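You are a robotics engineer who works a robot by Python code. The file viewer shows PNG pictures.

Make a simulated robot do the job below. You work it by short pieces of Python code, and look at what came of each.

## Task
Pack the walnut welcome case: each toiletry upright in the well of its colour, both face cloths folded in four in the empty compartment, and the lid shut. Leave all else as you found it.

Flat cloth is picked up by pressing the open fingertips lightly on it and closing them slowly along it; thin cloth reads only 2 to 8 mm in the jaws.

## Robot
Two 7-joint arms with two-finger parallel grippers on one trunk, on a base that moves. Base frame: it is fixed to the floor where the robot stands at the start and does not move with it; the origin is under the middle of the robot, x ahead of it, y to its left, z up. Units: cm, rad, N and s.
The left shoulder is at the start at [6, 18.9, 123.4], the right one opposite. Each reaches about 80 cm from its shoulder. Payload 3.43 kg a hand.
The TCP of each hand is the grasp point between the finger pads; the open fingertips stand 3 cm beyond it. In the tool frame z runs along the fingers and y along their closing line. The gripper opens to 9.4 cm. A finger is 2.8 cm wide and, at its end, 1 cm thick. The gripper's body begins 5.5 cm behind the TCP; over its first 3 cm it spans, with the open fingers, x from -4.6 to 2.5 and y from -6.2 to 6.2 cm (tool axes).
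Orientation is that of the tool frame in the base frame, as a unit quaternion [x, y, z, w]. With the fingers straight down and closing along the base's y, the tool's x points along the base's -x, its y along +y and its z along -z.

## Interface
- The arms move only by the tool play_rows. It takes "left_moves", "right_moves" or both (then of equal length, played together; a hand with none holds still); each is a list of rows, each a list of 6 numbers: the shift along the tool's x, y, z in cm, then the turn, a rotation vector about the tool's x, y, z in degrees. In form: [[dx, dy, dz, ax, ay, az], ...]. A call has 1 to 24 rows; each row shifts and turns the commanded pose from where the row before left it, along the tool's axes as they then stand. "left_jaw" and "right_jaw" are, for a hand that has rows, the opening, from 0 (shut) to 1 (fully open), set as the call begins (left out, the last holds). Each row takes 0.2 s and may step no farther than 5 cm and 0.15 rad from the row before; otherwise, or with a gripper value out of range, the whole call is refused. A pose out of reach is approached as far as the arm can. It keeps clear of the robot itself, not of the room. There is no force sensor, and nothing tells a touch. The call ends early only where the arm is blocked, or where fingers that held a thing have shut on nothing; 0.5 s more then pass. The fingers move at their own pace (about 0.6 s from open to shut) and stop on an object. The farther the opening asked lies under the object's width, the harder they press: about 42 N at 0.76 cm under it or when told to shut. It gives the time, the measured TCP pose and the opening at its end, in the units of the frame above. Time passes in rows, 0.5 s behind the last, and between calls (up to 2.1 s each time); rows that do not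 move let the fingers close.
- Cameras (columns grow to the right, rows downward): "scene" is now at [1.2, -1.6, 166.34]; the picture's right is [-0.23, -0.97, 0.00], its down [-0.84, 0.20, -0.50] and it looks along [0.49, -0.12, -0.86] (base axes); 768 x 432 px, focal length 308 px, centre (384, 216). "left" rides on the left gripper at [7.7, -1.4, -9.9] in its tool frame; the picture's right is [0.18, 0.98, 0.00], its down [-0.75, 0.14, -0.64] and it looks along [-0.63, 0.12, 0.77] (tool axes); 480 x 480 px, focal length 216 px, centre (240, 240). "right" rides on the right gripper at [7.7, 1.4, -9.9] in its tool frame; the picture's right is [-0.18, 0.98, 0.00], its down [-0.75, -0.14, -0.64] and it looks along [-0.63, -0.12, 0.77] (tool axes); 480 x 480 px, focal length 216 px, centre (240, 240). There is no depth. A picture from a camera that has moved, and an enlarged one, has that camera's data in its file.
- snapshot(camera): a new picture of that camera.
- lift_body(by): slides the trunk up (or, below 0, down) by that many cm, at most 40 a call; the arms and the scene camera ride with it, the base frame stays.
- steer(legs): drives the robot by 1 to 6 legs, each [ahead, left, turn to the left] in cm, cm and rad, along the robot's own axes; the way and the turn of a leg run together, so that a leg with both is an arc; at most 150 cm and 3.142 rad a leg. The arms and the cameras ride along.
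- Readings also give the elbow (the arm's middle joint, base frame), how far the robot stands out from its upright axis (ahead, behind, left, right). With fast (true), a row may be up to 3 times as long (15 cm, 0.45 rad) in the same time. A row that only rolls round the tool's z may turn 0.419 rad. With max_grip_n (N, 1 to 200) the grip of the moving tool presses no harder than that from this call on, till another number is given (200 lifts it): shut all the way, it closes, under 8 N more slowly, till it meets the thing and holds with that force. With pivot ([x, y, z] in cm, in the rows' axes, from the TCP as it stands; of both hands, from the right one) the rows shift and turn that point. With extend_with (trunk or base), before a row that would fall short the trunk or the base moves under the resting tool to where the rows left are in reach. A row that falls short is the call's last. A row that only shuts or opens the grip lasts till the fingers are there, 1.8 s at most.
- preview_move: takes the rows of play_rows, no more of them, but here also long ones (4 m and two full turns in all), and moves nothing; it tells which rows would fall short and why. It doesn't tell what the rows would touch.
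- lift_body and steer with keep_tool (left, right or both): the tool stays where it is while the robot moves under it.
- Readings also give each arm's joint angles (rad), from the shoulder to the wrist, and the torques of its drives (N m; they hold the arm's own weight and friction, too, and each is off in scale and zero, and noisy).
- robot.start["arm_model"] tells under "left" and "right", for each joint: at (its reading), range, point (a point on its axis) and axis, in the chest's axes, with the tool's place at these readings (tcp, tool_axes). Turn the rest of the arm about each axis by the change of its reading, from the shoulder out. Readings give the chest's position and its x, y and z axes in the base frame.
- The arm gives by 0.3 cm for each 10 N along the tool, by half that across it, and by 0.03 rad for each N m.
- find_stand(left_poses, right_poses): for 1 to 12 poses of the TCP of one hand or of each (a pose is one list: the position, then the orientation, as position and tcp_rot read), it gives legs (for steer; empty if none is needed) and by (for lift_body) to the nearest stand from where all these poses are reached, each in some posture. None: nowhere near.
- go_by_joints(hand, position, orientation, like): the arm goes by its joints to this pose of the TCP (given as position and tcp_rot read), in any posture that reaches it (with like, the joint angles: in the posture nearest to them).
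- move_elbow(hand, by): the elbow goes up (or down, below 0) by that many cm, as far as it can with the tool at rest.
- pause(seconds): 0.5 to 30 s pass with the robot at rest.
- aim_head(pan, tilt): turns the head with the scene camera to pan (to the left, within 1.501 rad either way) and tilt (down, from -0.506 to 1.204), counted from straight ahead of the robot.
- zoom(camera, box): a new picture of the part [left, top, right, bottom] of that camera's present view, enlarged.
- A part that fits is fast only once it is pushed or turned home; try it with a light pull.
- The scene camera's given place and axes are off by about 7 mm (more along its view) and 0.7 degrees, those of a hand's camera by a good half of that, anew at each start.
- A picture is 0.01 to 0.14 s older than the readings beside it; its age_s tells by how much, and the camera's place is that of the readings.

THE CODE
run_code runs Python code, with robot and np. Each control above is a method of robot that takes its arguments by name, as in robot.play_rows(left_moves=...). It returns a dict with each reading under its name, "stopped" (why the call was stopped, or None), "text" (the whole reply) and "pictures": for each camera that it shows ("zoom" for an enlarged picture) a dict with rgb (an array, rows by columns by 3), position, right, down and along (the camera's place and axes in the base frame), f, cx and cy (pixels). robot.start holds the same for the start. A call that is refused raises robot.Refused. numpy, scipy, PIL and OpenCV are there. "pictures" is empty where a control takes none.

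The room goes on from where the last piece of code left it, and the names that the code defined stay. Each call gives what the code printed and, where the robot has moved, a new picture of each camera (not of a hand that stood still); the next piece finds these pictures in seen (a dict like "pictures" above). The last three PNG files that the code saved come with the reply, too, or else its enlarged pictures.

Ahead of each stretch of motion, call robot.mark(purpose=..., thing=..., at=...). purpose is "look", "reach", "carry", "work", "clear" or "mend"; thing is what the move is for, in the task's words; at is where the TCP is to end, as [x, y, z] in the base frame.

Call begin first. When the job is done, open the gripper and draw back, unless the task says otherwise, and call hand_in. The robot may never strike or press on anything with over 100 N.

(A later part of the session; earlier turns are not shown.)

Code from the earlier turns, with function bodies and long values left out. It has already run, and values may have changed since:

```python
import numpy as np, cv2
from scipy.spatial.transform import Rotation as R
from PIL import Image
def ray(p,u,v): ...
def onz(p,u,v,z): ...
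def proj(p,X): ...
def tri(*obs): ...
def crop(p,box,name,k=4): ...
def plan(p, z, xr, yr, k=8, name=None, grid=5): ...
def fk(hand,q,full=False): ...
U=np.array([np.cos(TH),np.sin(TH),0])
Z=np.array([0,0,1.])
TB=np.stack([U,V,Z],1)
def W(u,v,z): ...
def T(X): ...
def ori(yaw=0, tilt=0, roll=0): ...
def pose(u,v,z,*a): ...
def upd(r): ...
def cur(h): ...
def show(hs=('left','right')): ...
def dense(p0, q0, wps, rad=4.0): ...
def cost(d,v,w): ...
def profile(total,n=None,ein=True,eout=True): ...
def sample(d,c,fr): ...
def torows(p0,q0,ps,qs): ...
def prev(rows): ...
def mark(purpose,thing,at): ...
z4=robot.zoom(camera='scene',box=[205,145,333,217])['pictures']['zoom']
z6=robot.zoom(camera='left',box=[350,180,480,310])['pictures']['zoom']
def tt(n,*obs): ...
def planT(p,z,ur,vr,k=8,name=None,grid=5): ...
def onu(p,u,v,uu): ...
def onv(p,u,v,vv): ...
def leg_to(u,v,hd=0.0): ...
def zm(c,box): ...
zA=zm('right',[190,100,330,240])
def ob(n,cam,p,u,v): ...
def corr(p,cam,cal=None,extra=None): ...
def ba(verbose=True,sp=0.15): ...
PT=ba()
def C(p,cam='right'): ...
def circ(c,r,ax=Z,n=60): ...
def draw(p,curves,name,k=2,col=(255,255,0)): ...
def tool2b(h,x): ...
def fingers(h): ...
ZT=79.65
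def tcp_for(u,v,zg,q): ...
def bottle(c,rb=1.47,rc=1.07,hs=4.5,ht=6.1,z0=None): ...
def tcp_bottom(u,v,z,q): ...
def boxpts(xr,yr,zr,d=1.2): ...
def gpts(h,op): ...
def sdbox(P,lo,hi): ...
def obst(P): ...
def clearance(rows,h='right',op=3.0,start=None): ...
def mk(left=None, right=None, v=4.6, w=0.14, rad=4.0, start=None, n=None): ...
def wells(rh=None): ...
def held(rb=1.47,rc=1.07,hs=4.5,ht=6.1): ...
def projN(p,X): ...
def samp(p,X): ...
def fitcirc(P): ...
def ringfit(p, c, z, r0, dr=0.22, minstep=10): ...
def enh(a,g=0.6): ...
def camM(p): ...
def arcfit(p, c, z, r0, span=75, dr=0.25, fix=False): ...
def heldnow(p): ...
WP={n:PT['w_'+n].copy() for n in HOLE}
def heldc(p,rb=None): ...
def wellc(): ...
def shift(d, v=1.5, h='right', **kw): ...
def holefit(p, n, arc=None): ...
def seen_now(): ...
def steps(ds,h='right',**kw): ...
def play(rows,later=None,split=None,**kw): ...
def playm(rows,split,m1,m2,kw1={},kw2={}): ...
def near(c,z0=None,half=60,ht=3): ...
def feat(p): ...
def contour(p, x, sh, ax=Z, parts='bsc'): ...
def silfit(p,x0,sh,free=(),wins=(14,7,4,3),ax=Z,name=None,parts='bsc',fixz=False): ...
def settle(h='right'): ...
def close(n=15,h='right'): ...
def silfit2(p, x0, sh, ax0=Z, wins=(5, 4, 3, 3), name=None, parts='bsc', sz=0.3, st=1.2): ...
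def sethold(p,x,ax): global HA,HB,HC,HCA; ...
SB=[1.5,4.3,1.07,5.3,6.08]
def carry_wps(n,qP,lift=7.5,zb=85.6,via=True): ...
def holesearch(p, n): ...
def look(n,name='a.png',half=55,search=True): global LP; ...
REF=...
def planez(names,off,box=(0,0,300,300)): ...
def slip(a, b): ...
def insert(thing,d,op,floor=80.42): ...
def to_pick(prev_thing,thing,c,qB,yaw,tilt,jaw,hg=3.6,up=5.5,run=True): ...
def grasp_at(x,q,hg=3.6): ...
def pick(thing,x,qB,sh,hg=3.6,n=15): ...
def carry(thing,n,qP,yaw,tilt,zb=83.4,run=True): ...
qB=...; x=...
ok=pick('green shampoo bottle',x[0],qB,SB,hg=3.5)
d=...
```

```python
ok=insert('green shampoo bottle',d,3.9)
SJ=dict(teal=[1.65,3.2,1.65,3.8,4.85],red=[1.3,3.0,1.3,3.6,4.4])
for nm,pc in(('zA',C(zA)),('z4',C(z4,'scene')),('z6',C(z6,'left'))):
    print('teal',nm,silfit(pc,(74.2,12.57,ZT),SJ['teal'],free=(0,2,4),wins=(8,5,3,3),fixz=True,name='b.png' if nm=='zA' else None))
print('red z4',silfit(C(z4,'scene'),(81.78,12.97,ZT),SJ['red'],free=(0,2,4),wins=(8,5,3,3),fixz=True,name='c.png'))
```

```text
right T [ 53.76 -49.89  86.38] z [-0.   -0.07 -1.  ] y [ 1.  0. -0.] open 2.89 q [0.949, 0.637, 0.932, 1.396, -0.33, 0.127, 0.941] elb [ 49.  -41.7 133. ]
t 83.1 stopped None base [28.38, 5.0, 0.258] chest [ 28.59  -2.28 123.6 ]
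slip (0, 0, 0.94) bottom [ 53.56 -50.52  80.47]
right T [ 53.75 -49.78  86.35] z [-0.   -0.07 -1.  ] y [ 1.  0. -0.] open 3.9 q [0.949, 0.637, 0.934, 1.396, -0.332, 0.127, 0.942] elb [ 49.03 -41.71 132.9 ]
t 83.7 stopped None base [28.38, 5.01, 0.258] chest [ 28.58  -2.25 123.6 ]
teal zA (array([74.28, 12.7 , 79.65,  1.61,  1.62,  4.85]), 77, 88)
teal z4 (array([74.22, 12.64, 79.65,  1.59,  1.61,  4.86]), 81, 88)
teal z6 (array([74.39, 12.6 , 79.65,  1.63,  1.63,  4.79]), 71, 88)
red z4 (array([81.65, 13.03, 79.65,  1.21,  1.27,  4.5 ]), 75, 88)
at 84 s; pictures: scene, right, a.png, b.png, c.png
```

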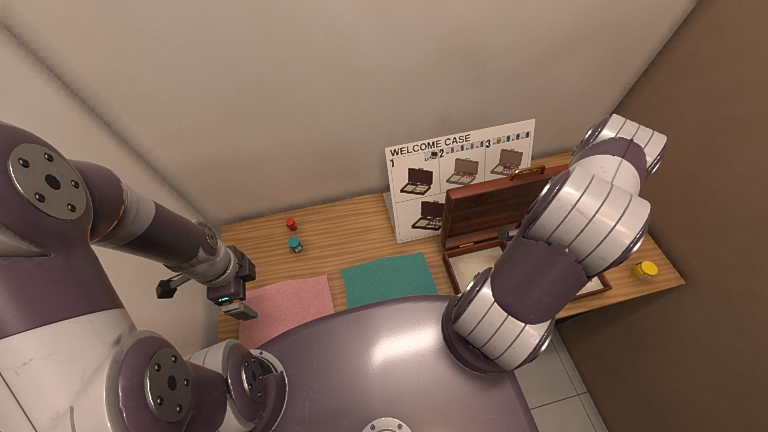

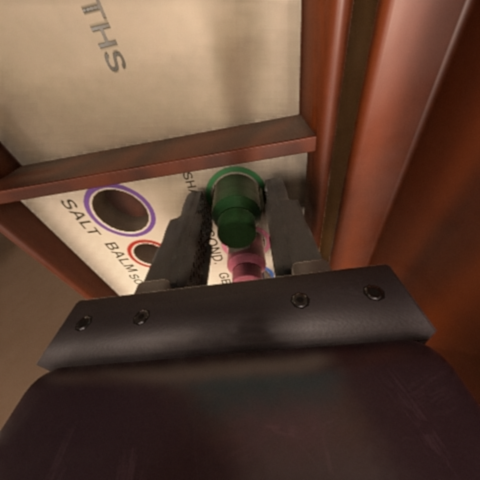

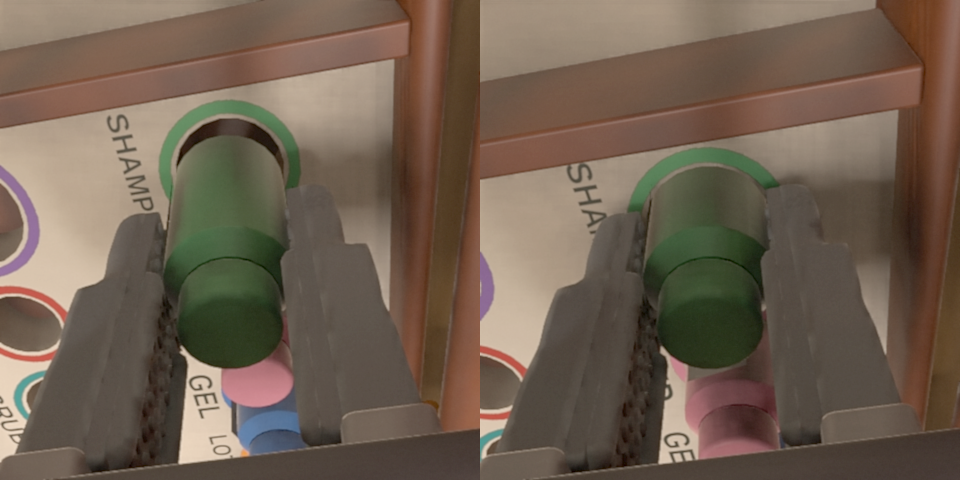

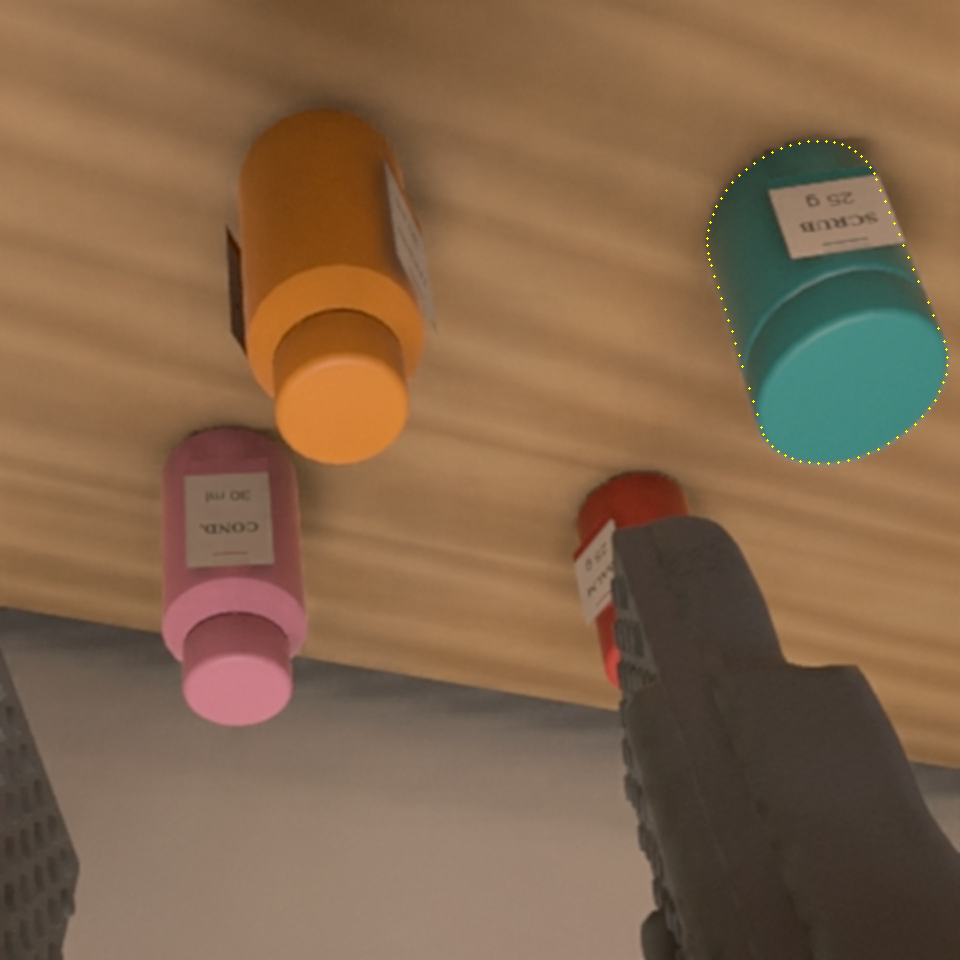

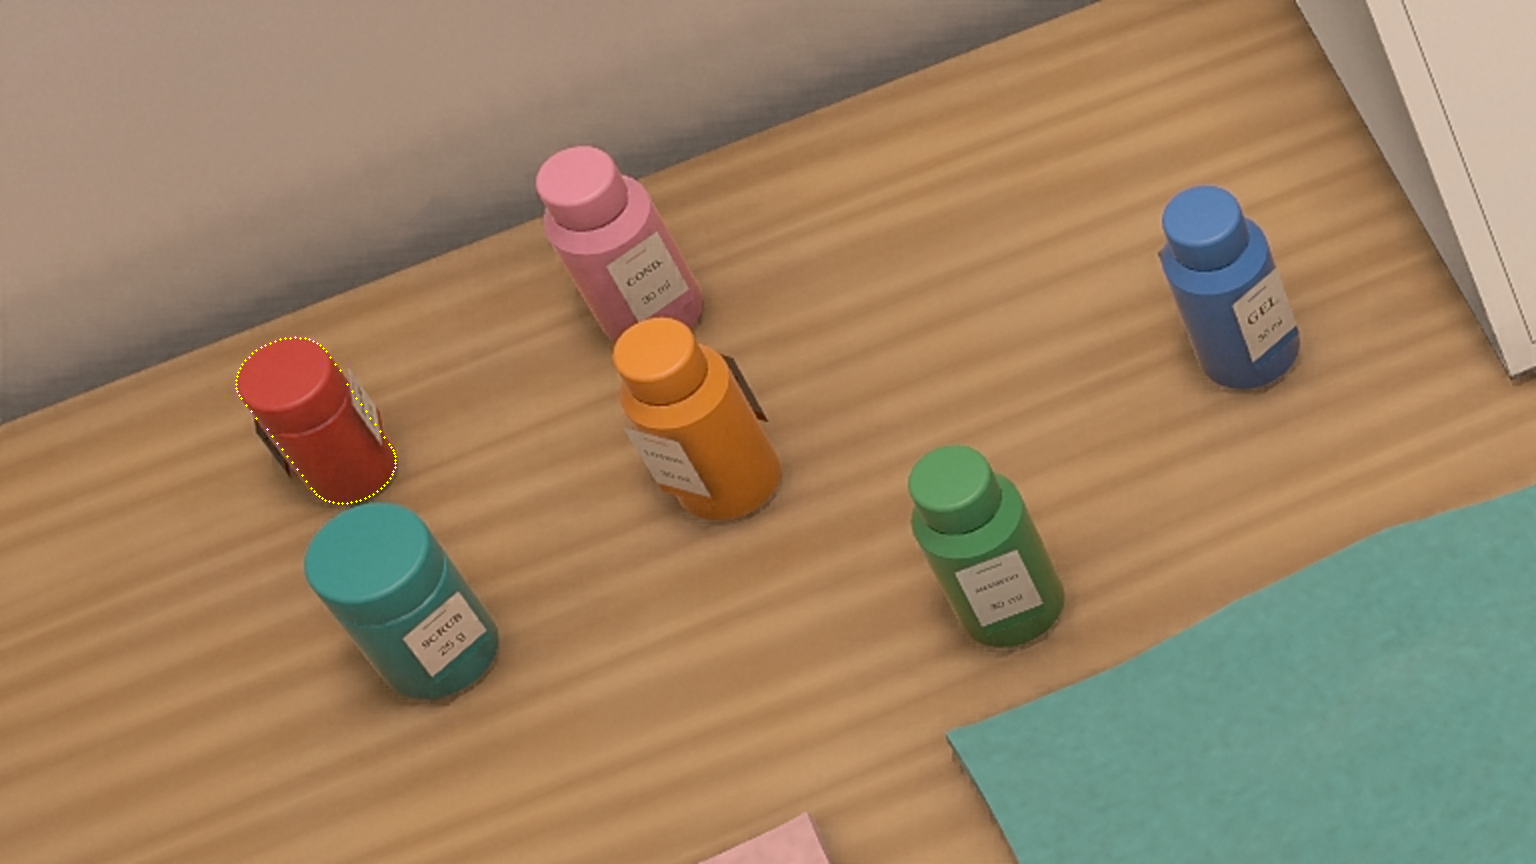

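```python
SJ=dict(teal=[1.65,3.2,1.64,3.8,4.85],red=[1.3,3.0,1.29,3.6,4.45])
def to_pick(prev_thing,thing,c,qB,yaw,tilt,jaw,hg=3.6,up=5.5,run=True):
    settle(); p,q=cur('right'); g=grasp_at((c[0],c[1],ZT),qB,hg); pre=g+Z*up; gt=T(pre); pt=T(p)
    wps=[(p+Z*7,q,2.5,2.2),(W(min(pt[0]+2,51.5),pt[1]+7,100),ori(-88,5),6),(W(53.5,-29,103),ori(-90+(yaw+90)*0.25,1),8),
         (W(gt[0]-6,gt[1]-11,98),ori(-90+(yaw+90)*0.8,tilt*0.6),6),(pre+Z*2.5,qB,2,3.5),(pre,qB,1,2)]
    rows=mk(right=wps); r=prev(rows); b=clearance(rows,op=4); clearance(mk(right=[(g,qB)],start={'right':(pre,qB)}),op=6.5,start=(pre,qB))
    if run and 'every row' in r['text'] and min(b['lid'][0],b['card'][0],b['walls'][0])>1.2:
        r=playm(rows,4,('clear',prev_thing,p+Z*7),('reach',thing,g),kw2=dict(right_jaw=jaw/9.4)); settle(); show(['right']); return not r['stopped']
qB=ori(10,8); c=np.array([74.15,12.4])
if to_pick('green shampoo bottle','teal scrub jar',c,qB,10,8,6.4,hg=3.45,up=4.5):
    pp=near(c); x=silfit(pp,(c[0],c[1],ZT),SJ['teal'],wins=(30,14,7,4,3),name='a.png',fixz=True); print(x)
```

```text
rows 23
every row is in reach
{'lid': (2.1, 'fing', 0), 'card': (12.7, 'fing', 0), 'case': (1.5, 'fing', 0), 'walls': (9.7, 'body', 22)}
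{'lid': (34.7, 'body', 0), 'card': (22.9, 'body', 0), 'case': (37.0, 'body', 0), 'walls': (9.7, 'body', 0)}
right T [73.69 12.7  89.91] z [ 0.14  0.02 -0.99] y [-0.17  0.99 -0.  ] open 6.4 q [-0.745, 1.028, 0.482, 0.96, -0.15, 0.555, 0.695] elb [ 56.29  -1.12 129.31]
t 89.6 stopped None base [28.38, 5.0, 0.258] chest [ 28.66  -2.01 123.59]
(array([74.3 , 12.33, 79.45]), 70, 88)
at 90 s; pictures: scene, right, a.png
```

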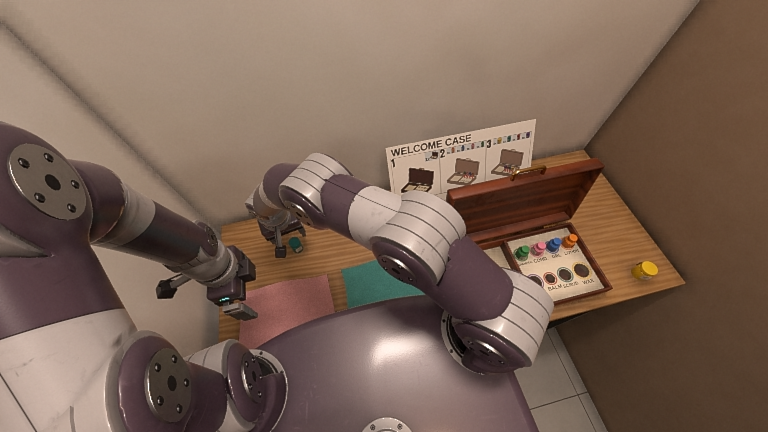

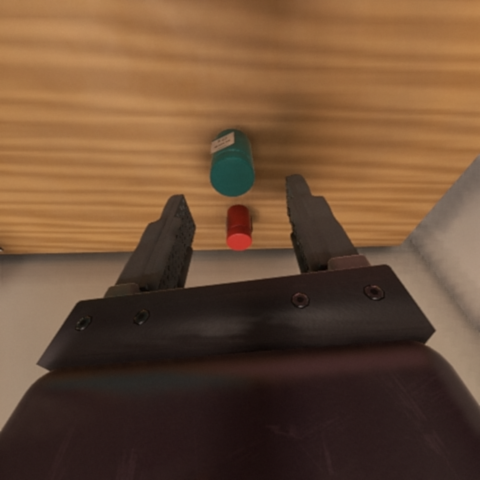

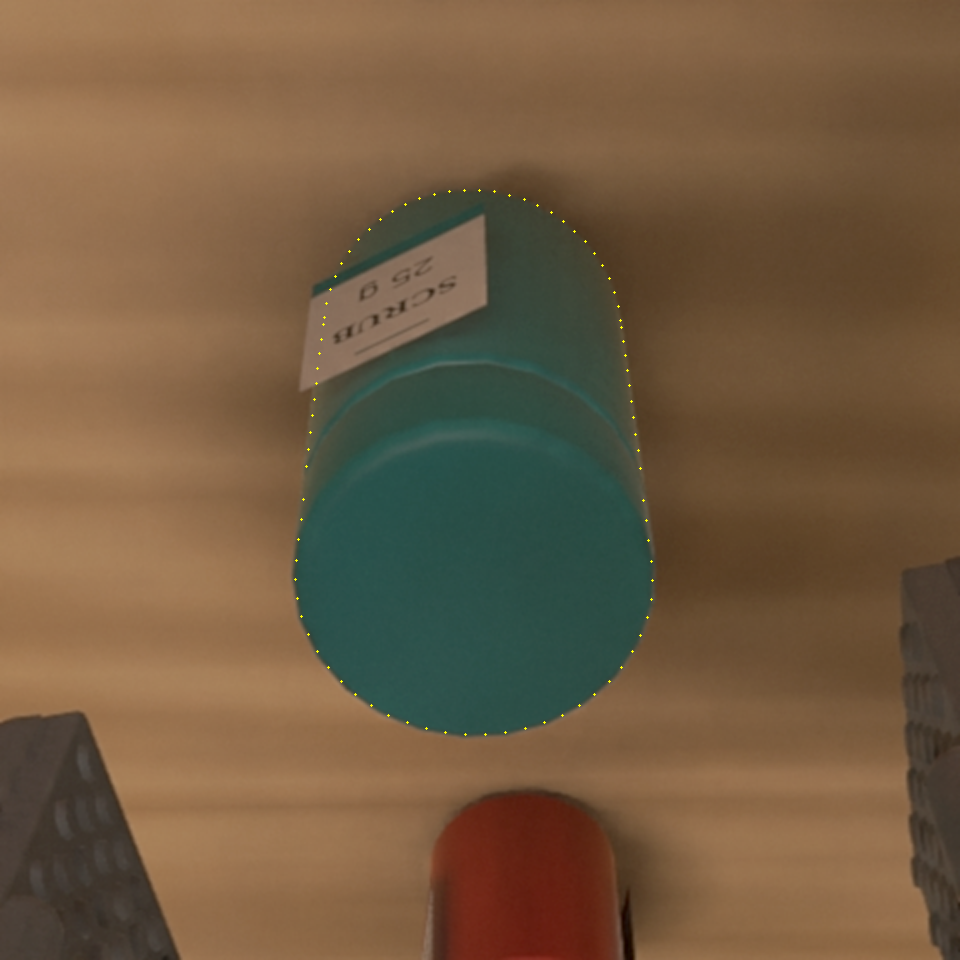

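```python
SJ['teal']=[1.635,3.2,1.63,3.8,4.85]
ok=pick('teal scrub jar',(74.22,12.33,79.65),qB,SJ['teal'],hg=3.5)
```

```text
fit [74.33, 12.41, 79.58, 0.18, 0.33] 56 of 88
in tool [-0.39 -0.18  2.5 ]
right T [73.57 12.44 85.42] z [ 0.14  0.02 -0.99] y [-0.18  0.98 -0.  ] open 3.2 q [-0.744, 1.159, 0.469, 0.883, -0.155, 0.517, 0.693] elb [ 56.72  -0.72 125.61]
t 93.7 stopped None base [28.38, 5.0, 0.258] chest [ 28.65  -1.99 123.59]
fit [74.3, 12.37, 79.54, -0.14, 0.45] 50 of 88
HB [ 0.09 -0.24  5.96] HA [-0.15 -0.   -0.99]
at 94 s; pictures: scene, right, b.png, a.png
```

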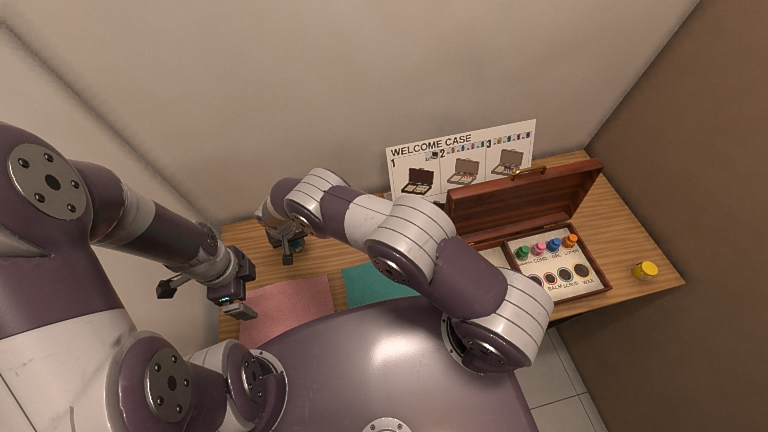

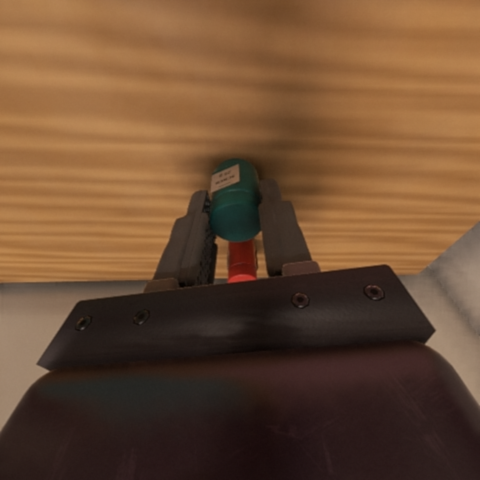

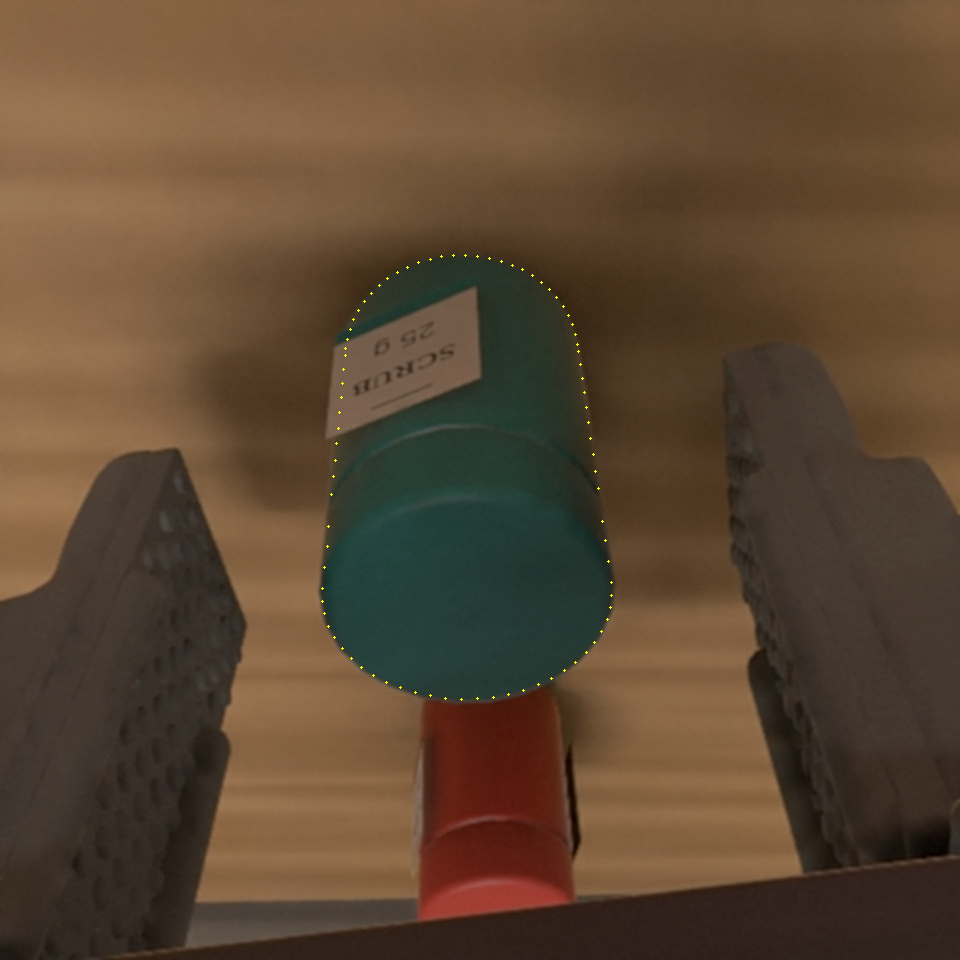

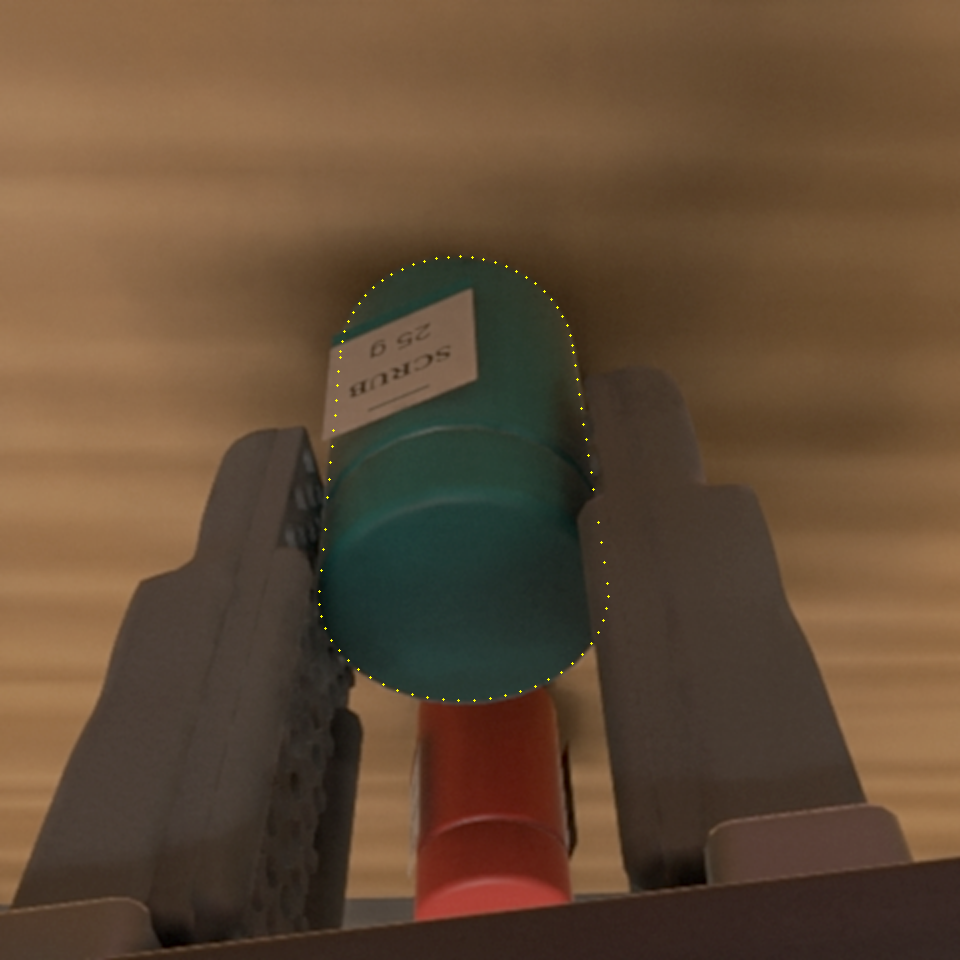

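```python
HR=1.65
def carry(thing,n,qP,yaw,tilt,zb=83.4,run=True):
    p,q,hov=carry_wps(n,qP,zb=zb); pt=T(p); ht=T(hov)
    wps=[(p+Z*7.5-U*0.7,q,3,2.2),(W(pt[0]-8,pt[1]-13,99),ori(-90+(yaw+90)*0.75,tilt*0.5),7),(W(53.5,-29,103),ori(-90+(yaw+90)*0.2,1),8),
         (W(ht[0]+1.5,max(ht[1]+5,-55),97.5),ori(-90,tilt*0.8),5),(hov+Z*4.5,qP,2.5),(hov,qP,1,1.8)]
    rows=mk(right=wps); r=prev(rows); b=clearance(rows)
    if run and 'every row' in r['text'] and min(b['lid'][0],b['card'][0],b['walls'][0])>1.2:
        mark('carry',thing,hov); r=play(rows); show(['right']); return not r['stopped']
def refit(sh,name='b.png'):
    p=C(zm('right',[150,110,330,290])); b,a=heldnow(p)
    x,ax=silfit2(p,b,sh,ax0=W(*a),wins=(4,3,3),name=name,sz=0.15,st=0.8); print('change',x-b); return p,x,ax
if carry('teal scrub jar','teal',ori(-90,8.5),10,8):
    d=look('teal'); o=refit([1.65,3.2,1.645,3.8,4.85])
```

```text
rows 25
every row is in reach
{'lid': (2.5, 'body', 13), 'card': (13.1, 'body', 10), 'case': (3.3, 'fing', 24), 'walls': (9.8, 'body', 0)}
right T [ 45.31 -59.01  89.03] z [ 0.   -0.15 -0.99] y [1. 0. 0.] open 3.2 q [1.264, 0.654, 0.81, 1.401, -0.307, 0.14, 0.602] elb [ 42.04 -45.76 134.52]
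t 100.6 stopped None base [28.38, 5.0, 0.258] chest [ 28.57  -2.25 123.6 ]
held [45.11, -59.99, 83.12] [-0.003, -0.002, 1.0] hole (array([ 45.03, -59.55]), 53, 53) was [ 44.86 -59.62  82.5 ]
offset [-0.07  0.44 -0.62]
fit [45.1, -59.94, 83.13, 0.16, 0.42] 46 of 88
change [-0.01  0.05  0.01]
at 101 s; pictures: scene, right, a.png, b.png
```

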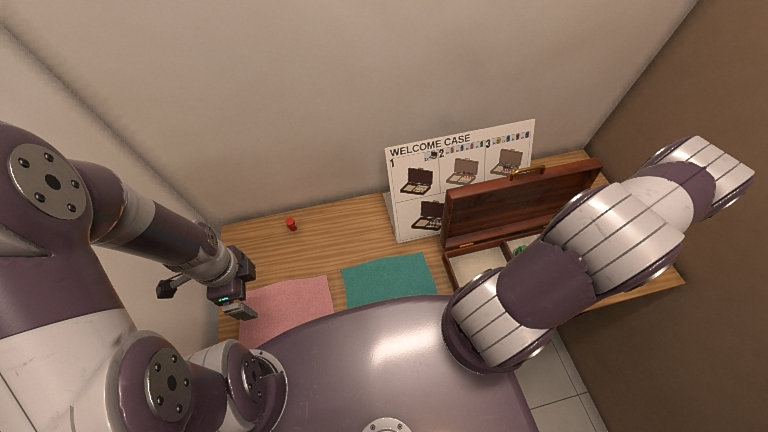

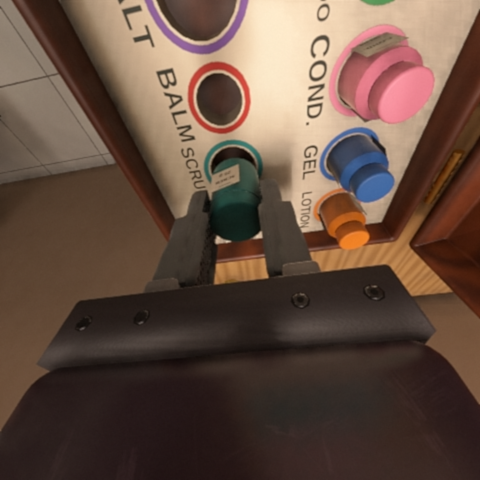

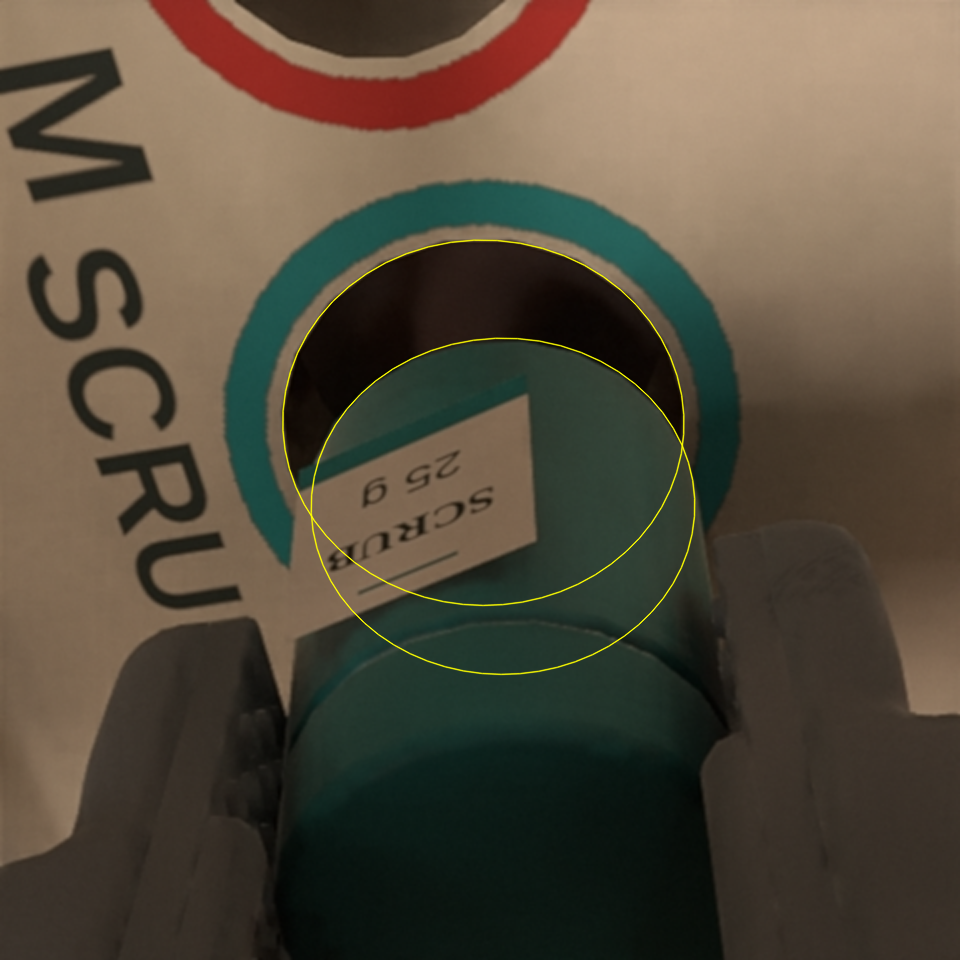

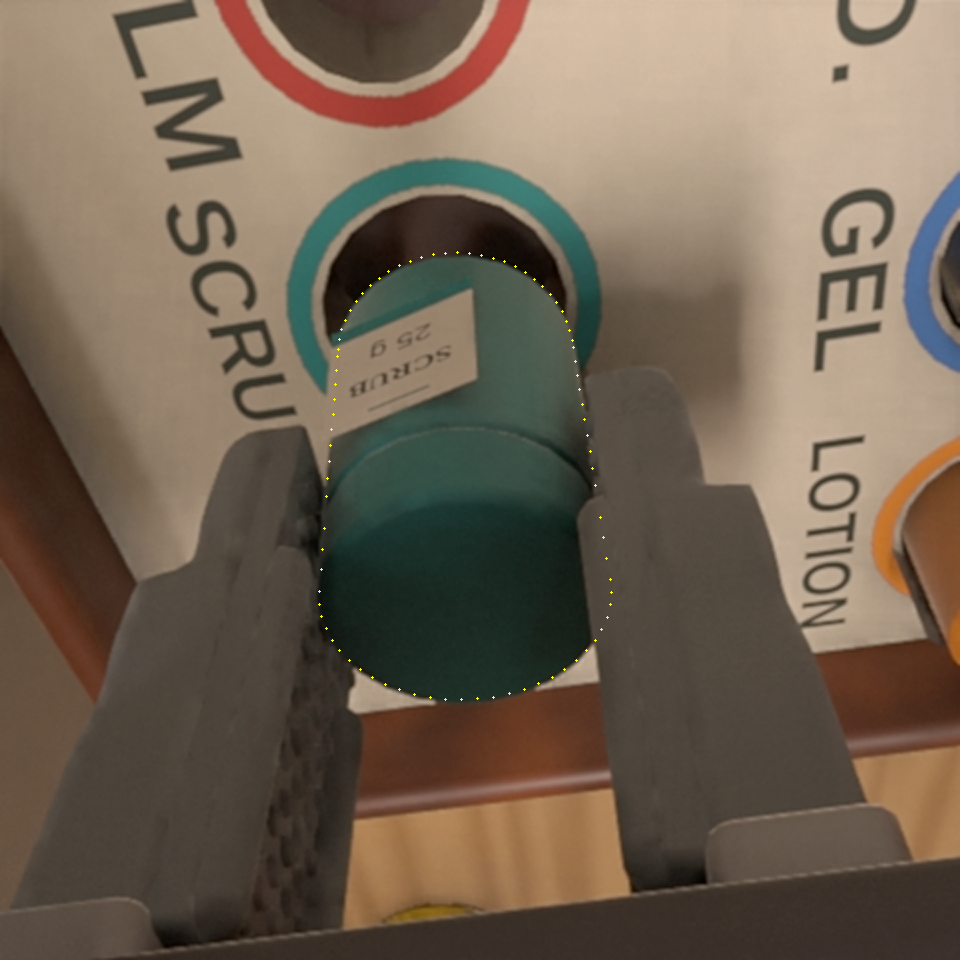

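```python
sethold(*o)
d=WP['teal']-o[1]
mark('carry','teal scrub jar',cur('right')[0]+TB@(d+[0,0,-2.0]))
r=steps([[d[0]*0.6,d[1]*0.6,-0.1],[d[0]*0.4,d[1]*0.4,-0.1]])
d=look('teal',name='b.png')
if np.linalg.norm(d[:2])<0.15: ok=insert('teal scrub jar',d,4.2)
```

```text
HB [ 0.14 -0.24  5.95] HA [-0.15  0.   -0.99]
right T [ 45.26 -58.63  88.82] z [ 0.   -0.15 -0.99] y [1. 0. 0.] open 3.2 q [1.262, 0.642, 0.834, 1.398, -0.33, 0.131, 0.627] elb [ 42.11 -45.56 134.39]
t 101.4 stopped None base [28.38, 5.0, 0.258] chest [ 28.58  -2.26 123.6 ]
held [45.04, -59.55, 82.95] [0.004, -0.005, 1.0] hole (array([ 45.01, -59.5 ]), 39, 39) was [ 45.03 -59.55  82.5 ]
offset [-0.03  0.05 -0.45]
right T [ 45.2  -58.6   86.29] z [-0.   -0.15 -0.99] y [ 1.  0. -0.] open 3.2 q [1.262, 0.7, 0.888, 1.304, -0.382, 0.115, 0.679] elb [ 42.13 -45.87 131.99]
t 103.1 stopped None base [28.38, 5.0, 0.258] chest [ 28.57  -2.27 123.61]
slip (0, 0, 0.92) bottom [ 45.   -59.54  80.4 ]
right T [ 45.21 -58.57  86.27] z [-0.   -0.15 -0.99] y [ 1.  0. -0.] open 4.21 q [1.262, 0.702, 0.887, 1.306, -0.38, 0.115, 0.677] elb [ 42.24 -45.9  132.  ]
t 103.6 stopped None base [28.38, 5.0, 0.258] chest [ 28.58  -2.25 123.6 ]
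at 104 s; pictures: scene, right, b.png, a.png
```

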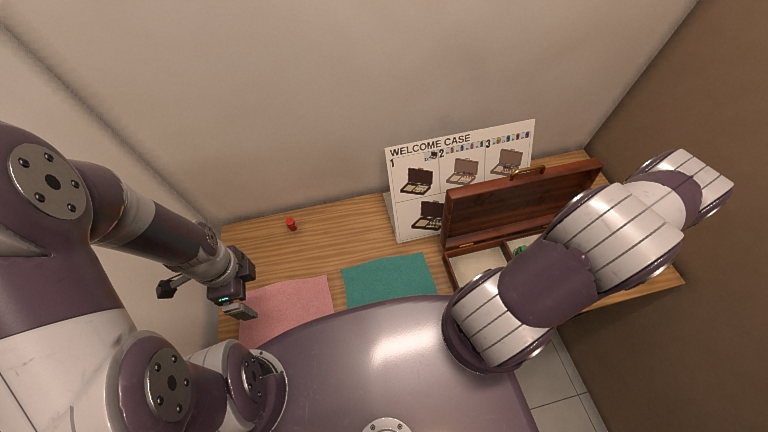

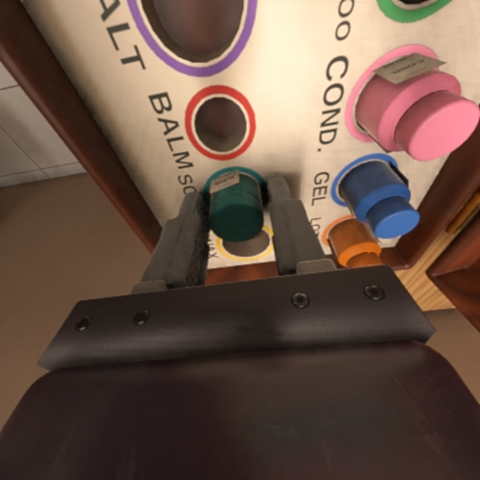

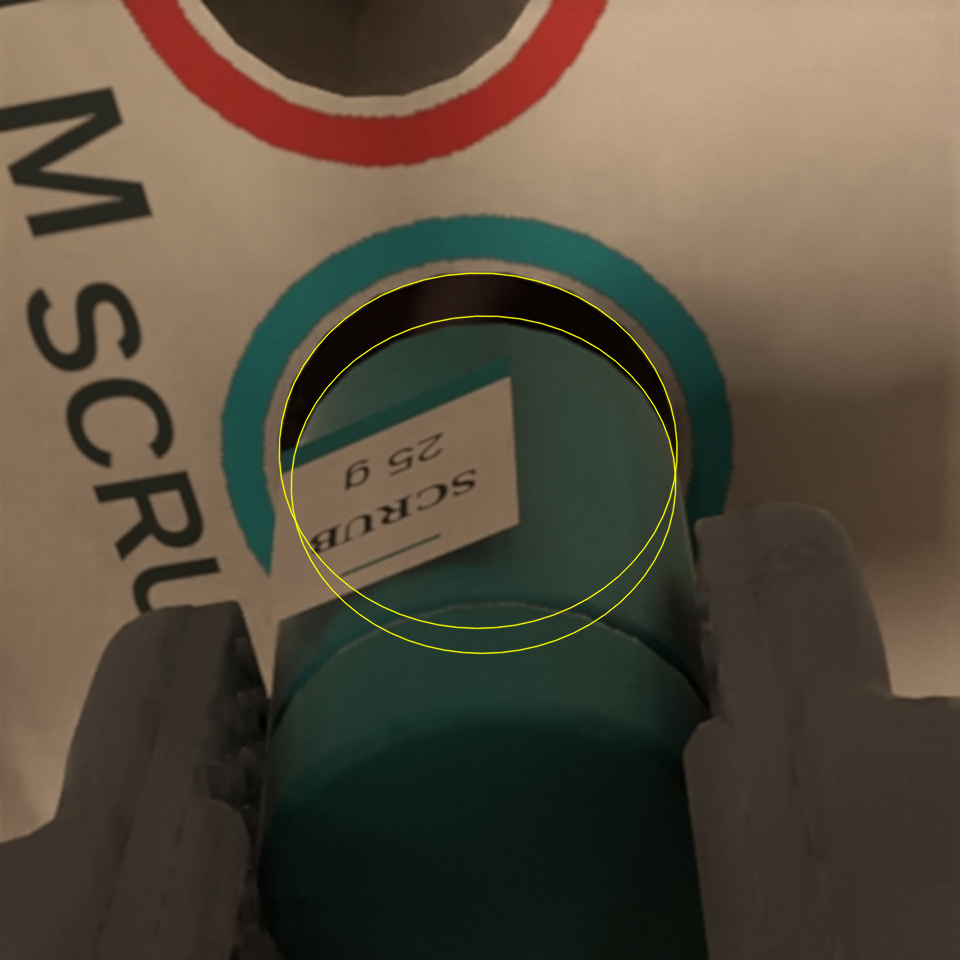

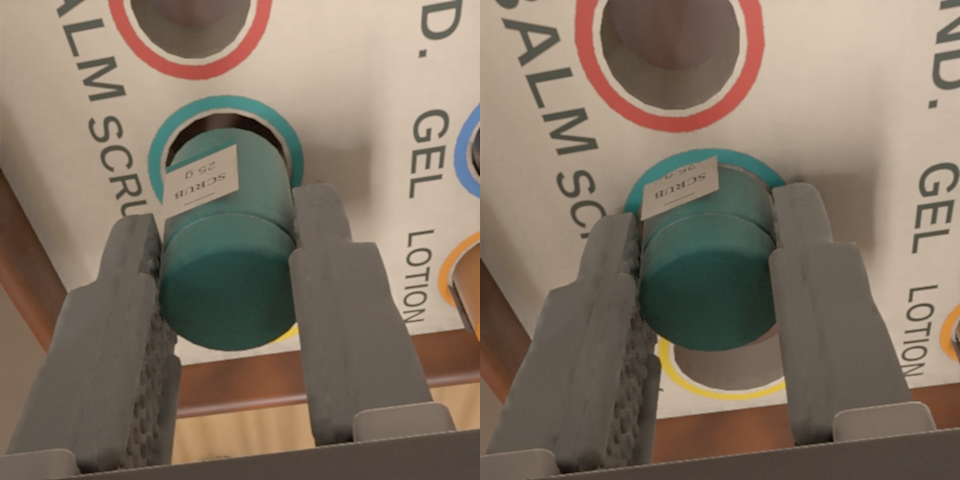

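```python
qB=ori(20,12); c=np.array([81.8,12.8])
settle(); g=grasp_at((c[0],c[1],ZT),qB,3.5)
r=prev(mk(right=[(W(53.5,-29,103),ori(-60,0)),(g+Z*4.5,qB),(g,qB)]))
if 'every row' in r['text'] and to_pick('teal scrub jar','red balm jar',c,qB,20,12,5.8,hg=3.5,up=4.2):
    pp=near(c); x=silfit(pp,(c[0],c[1],ZT),SJ['red'],wins=(30,14,7,4,3),name='a.png',fixz=True); print(x)
```

```text
rows 22
every row is in reach
rows 26
every row is in reach
{'lid': (2.7, 'body', 10), 'card': (8.5, 'body', 17), 'case': (1.8, 'fing', 0), 'walls': (1.7, 'body', 24)}
{'lid': (34.8, 'wrist', 0), 'card': (22.2, 'body', 0), 'case': (38.7, 'cam', 0), 'walls': (1.7, 'body', 0)}
right T [80.93 13.18 89.89] z [ 0.19  0.08 -0.98] y [-0.34  0.94  0.  ] open 5.81 q [-0.658, 1.251, 0.302, 0.744, -0.091, 0.646, 0.372] elb [ 59.01  -2.24 125.41]
t 109.9 stopped None base [28.38, 5.0, 0.258] chest [ 28.67  -2.01 123.61]
(array([81.83, 12.95, 79.45]), 71, 88)
at 110 s; pictures: scene, right, a.png
```

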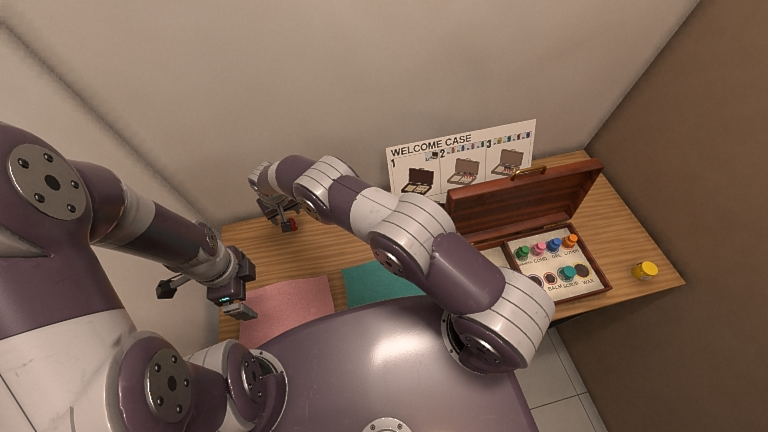

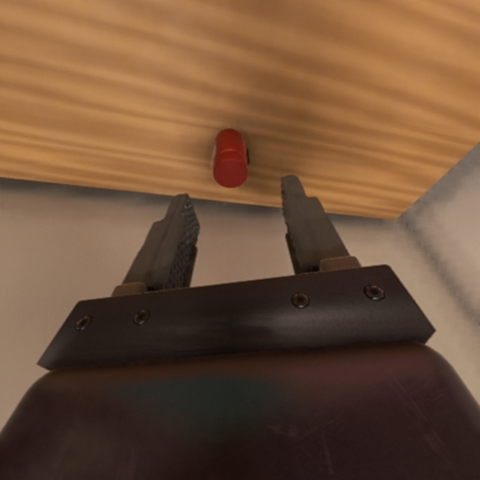

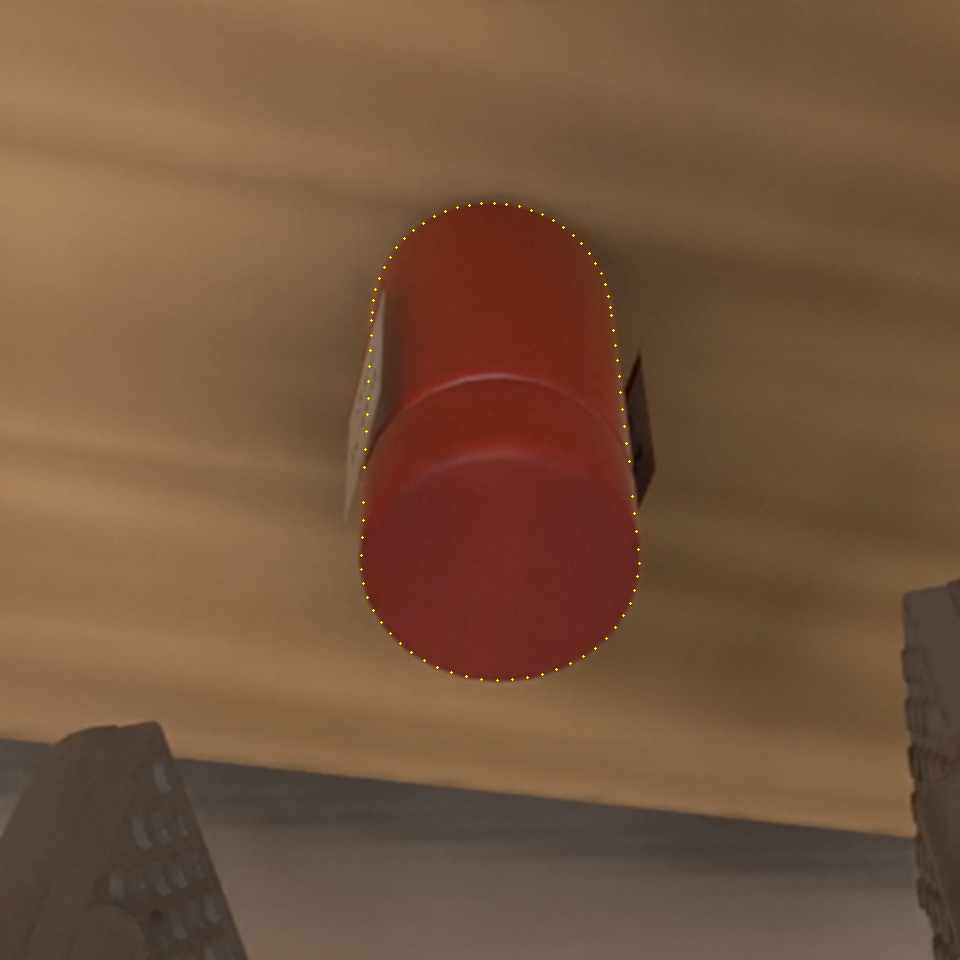

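```python
def carry(thing,n,qP,yaw,tilt,zb=83.4,run=True):
    p,q,hov=carry_wps(n,qP,zb=zb); pt=T(p); ht=T(hov)
    wps=[(p+Z*7.5-U*0.9,q,3,2.2),(W(pt[0]-9,pt[1]-13,99),ori(-90+(yaw+90)*0.75,tilt*0.5),7),(W(53.5,-29,103),ori(-90+(yaw+90)*0.25,1),8),
         (W(ht[0]+1.5,max(ht[1]+5,-55),97.5),qP*R.from_euler('y',0),5),(hov+Z*4.5,qP,2.5),(hov,qP,1,1.6)]
    rows=mk(right=wps); r=prev(rows); b=clearance(rows)
    if run and 'every row' in r['text'] and min(b['lid'][0],b['card'][0],b['walls'][0])>1.2:
        mark('carry',thing,hov); r=play(rows); show(['right']); return not r['stopped']
ok=pick('red balm jar',(81.82,12.95,79.5),qB,SJ['red'],hg=3.5)
if ok:
    HR=1.3; WP['red']=np.r_[np.array(REF['red'])+[-0.18,0.03],82.5]
    if carry('red balm jar','red',ori(-78,12),20,12,zb=83.6):
        d=look('red',name='b.png'); o=refit(SJ['red'],'c.png')
```

```text
fit [81.84, 12.9, 79.49, -0.28, 0.49] 70 of 88
in tool [-0.27 -0.24  2.29]
right T [81.11 12.76 85.19] z [ 0.19  0.07 -0.98] y [-0.34  0.94 -0.  ] open 2.5 q [-0.654, 1.414, 0.258, 0.639, -0.108, 0.634, 0.382] elb [ 59.22  -2.2  121.1 ]
t 114.7 stopped None base [28.38, 5.0, 0.258] chest [ 28.67  -2.02 123.61]
fit [81.87, 12.87, 79.49, 0.15, 1.09] 51 of 88
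HB [ 0.42 -0.21  5.75] HA [-0.23 -0.01 -0.97]
rows 25
every row is in reach
{'lid': (2.4, 'body', 14), 'card': (9.5, 'body', 8), 'case': (3.2, 'fing', 24), 'walls': (1.8, 'body', 0)}
right T [ 45.28 -54.31  89.  ] z [ 0.04 -0.2  -0.98] y [ 0.98  0.21 -0.  ] open 2.5 q [1.234, 0.323, 1.29, 1.285, -0.621, 0.045, 0.738] elb [ 41.13 -40.63 134.58]
t 121.3 stopped None base [28.38, 5.0, 0.258] chest [ 28.53  -2.27 123.6 ]
held [45.26, -55.29, 83.33] [-0.006, -0.019, 1.0] hole (array([ 45.23, -55.01]), 67, 67) was [ 45.11 -54.91  82.5 ]
offset [-0.03  0.28 -0.83]
fit [45.24, -55.19, 83.37, 0.35, 0.48] 48 of 88
change [-0.02  0.1   0.05]
at 121 s; pictures: scene, right, a.png, b.png, c.png
```

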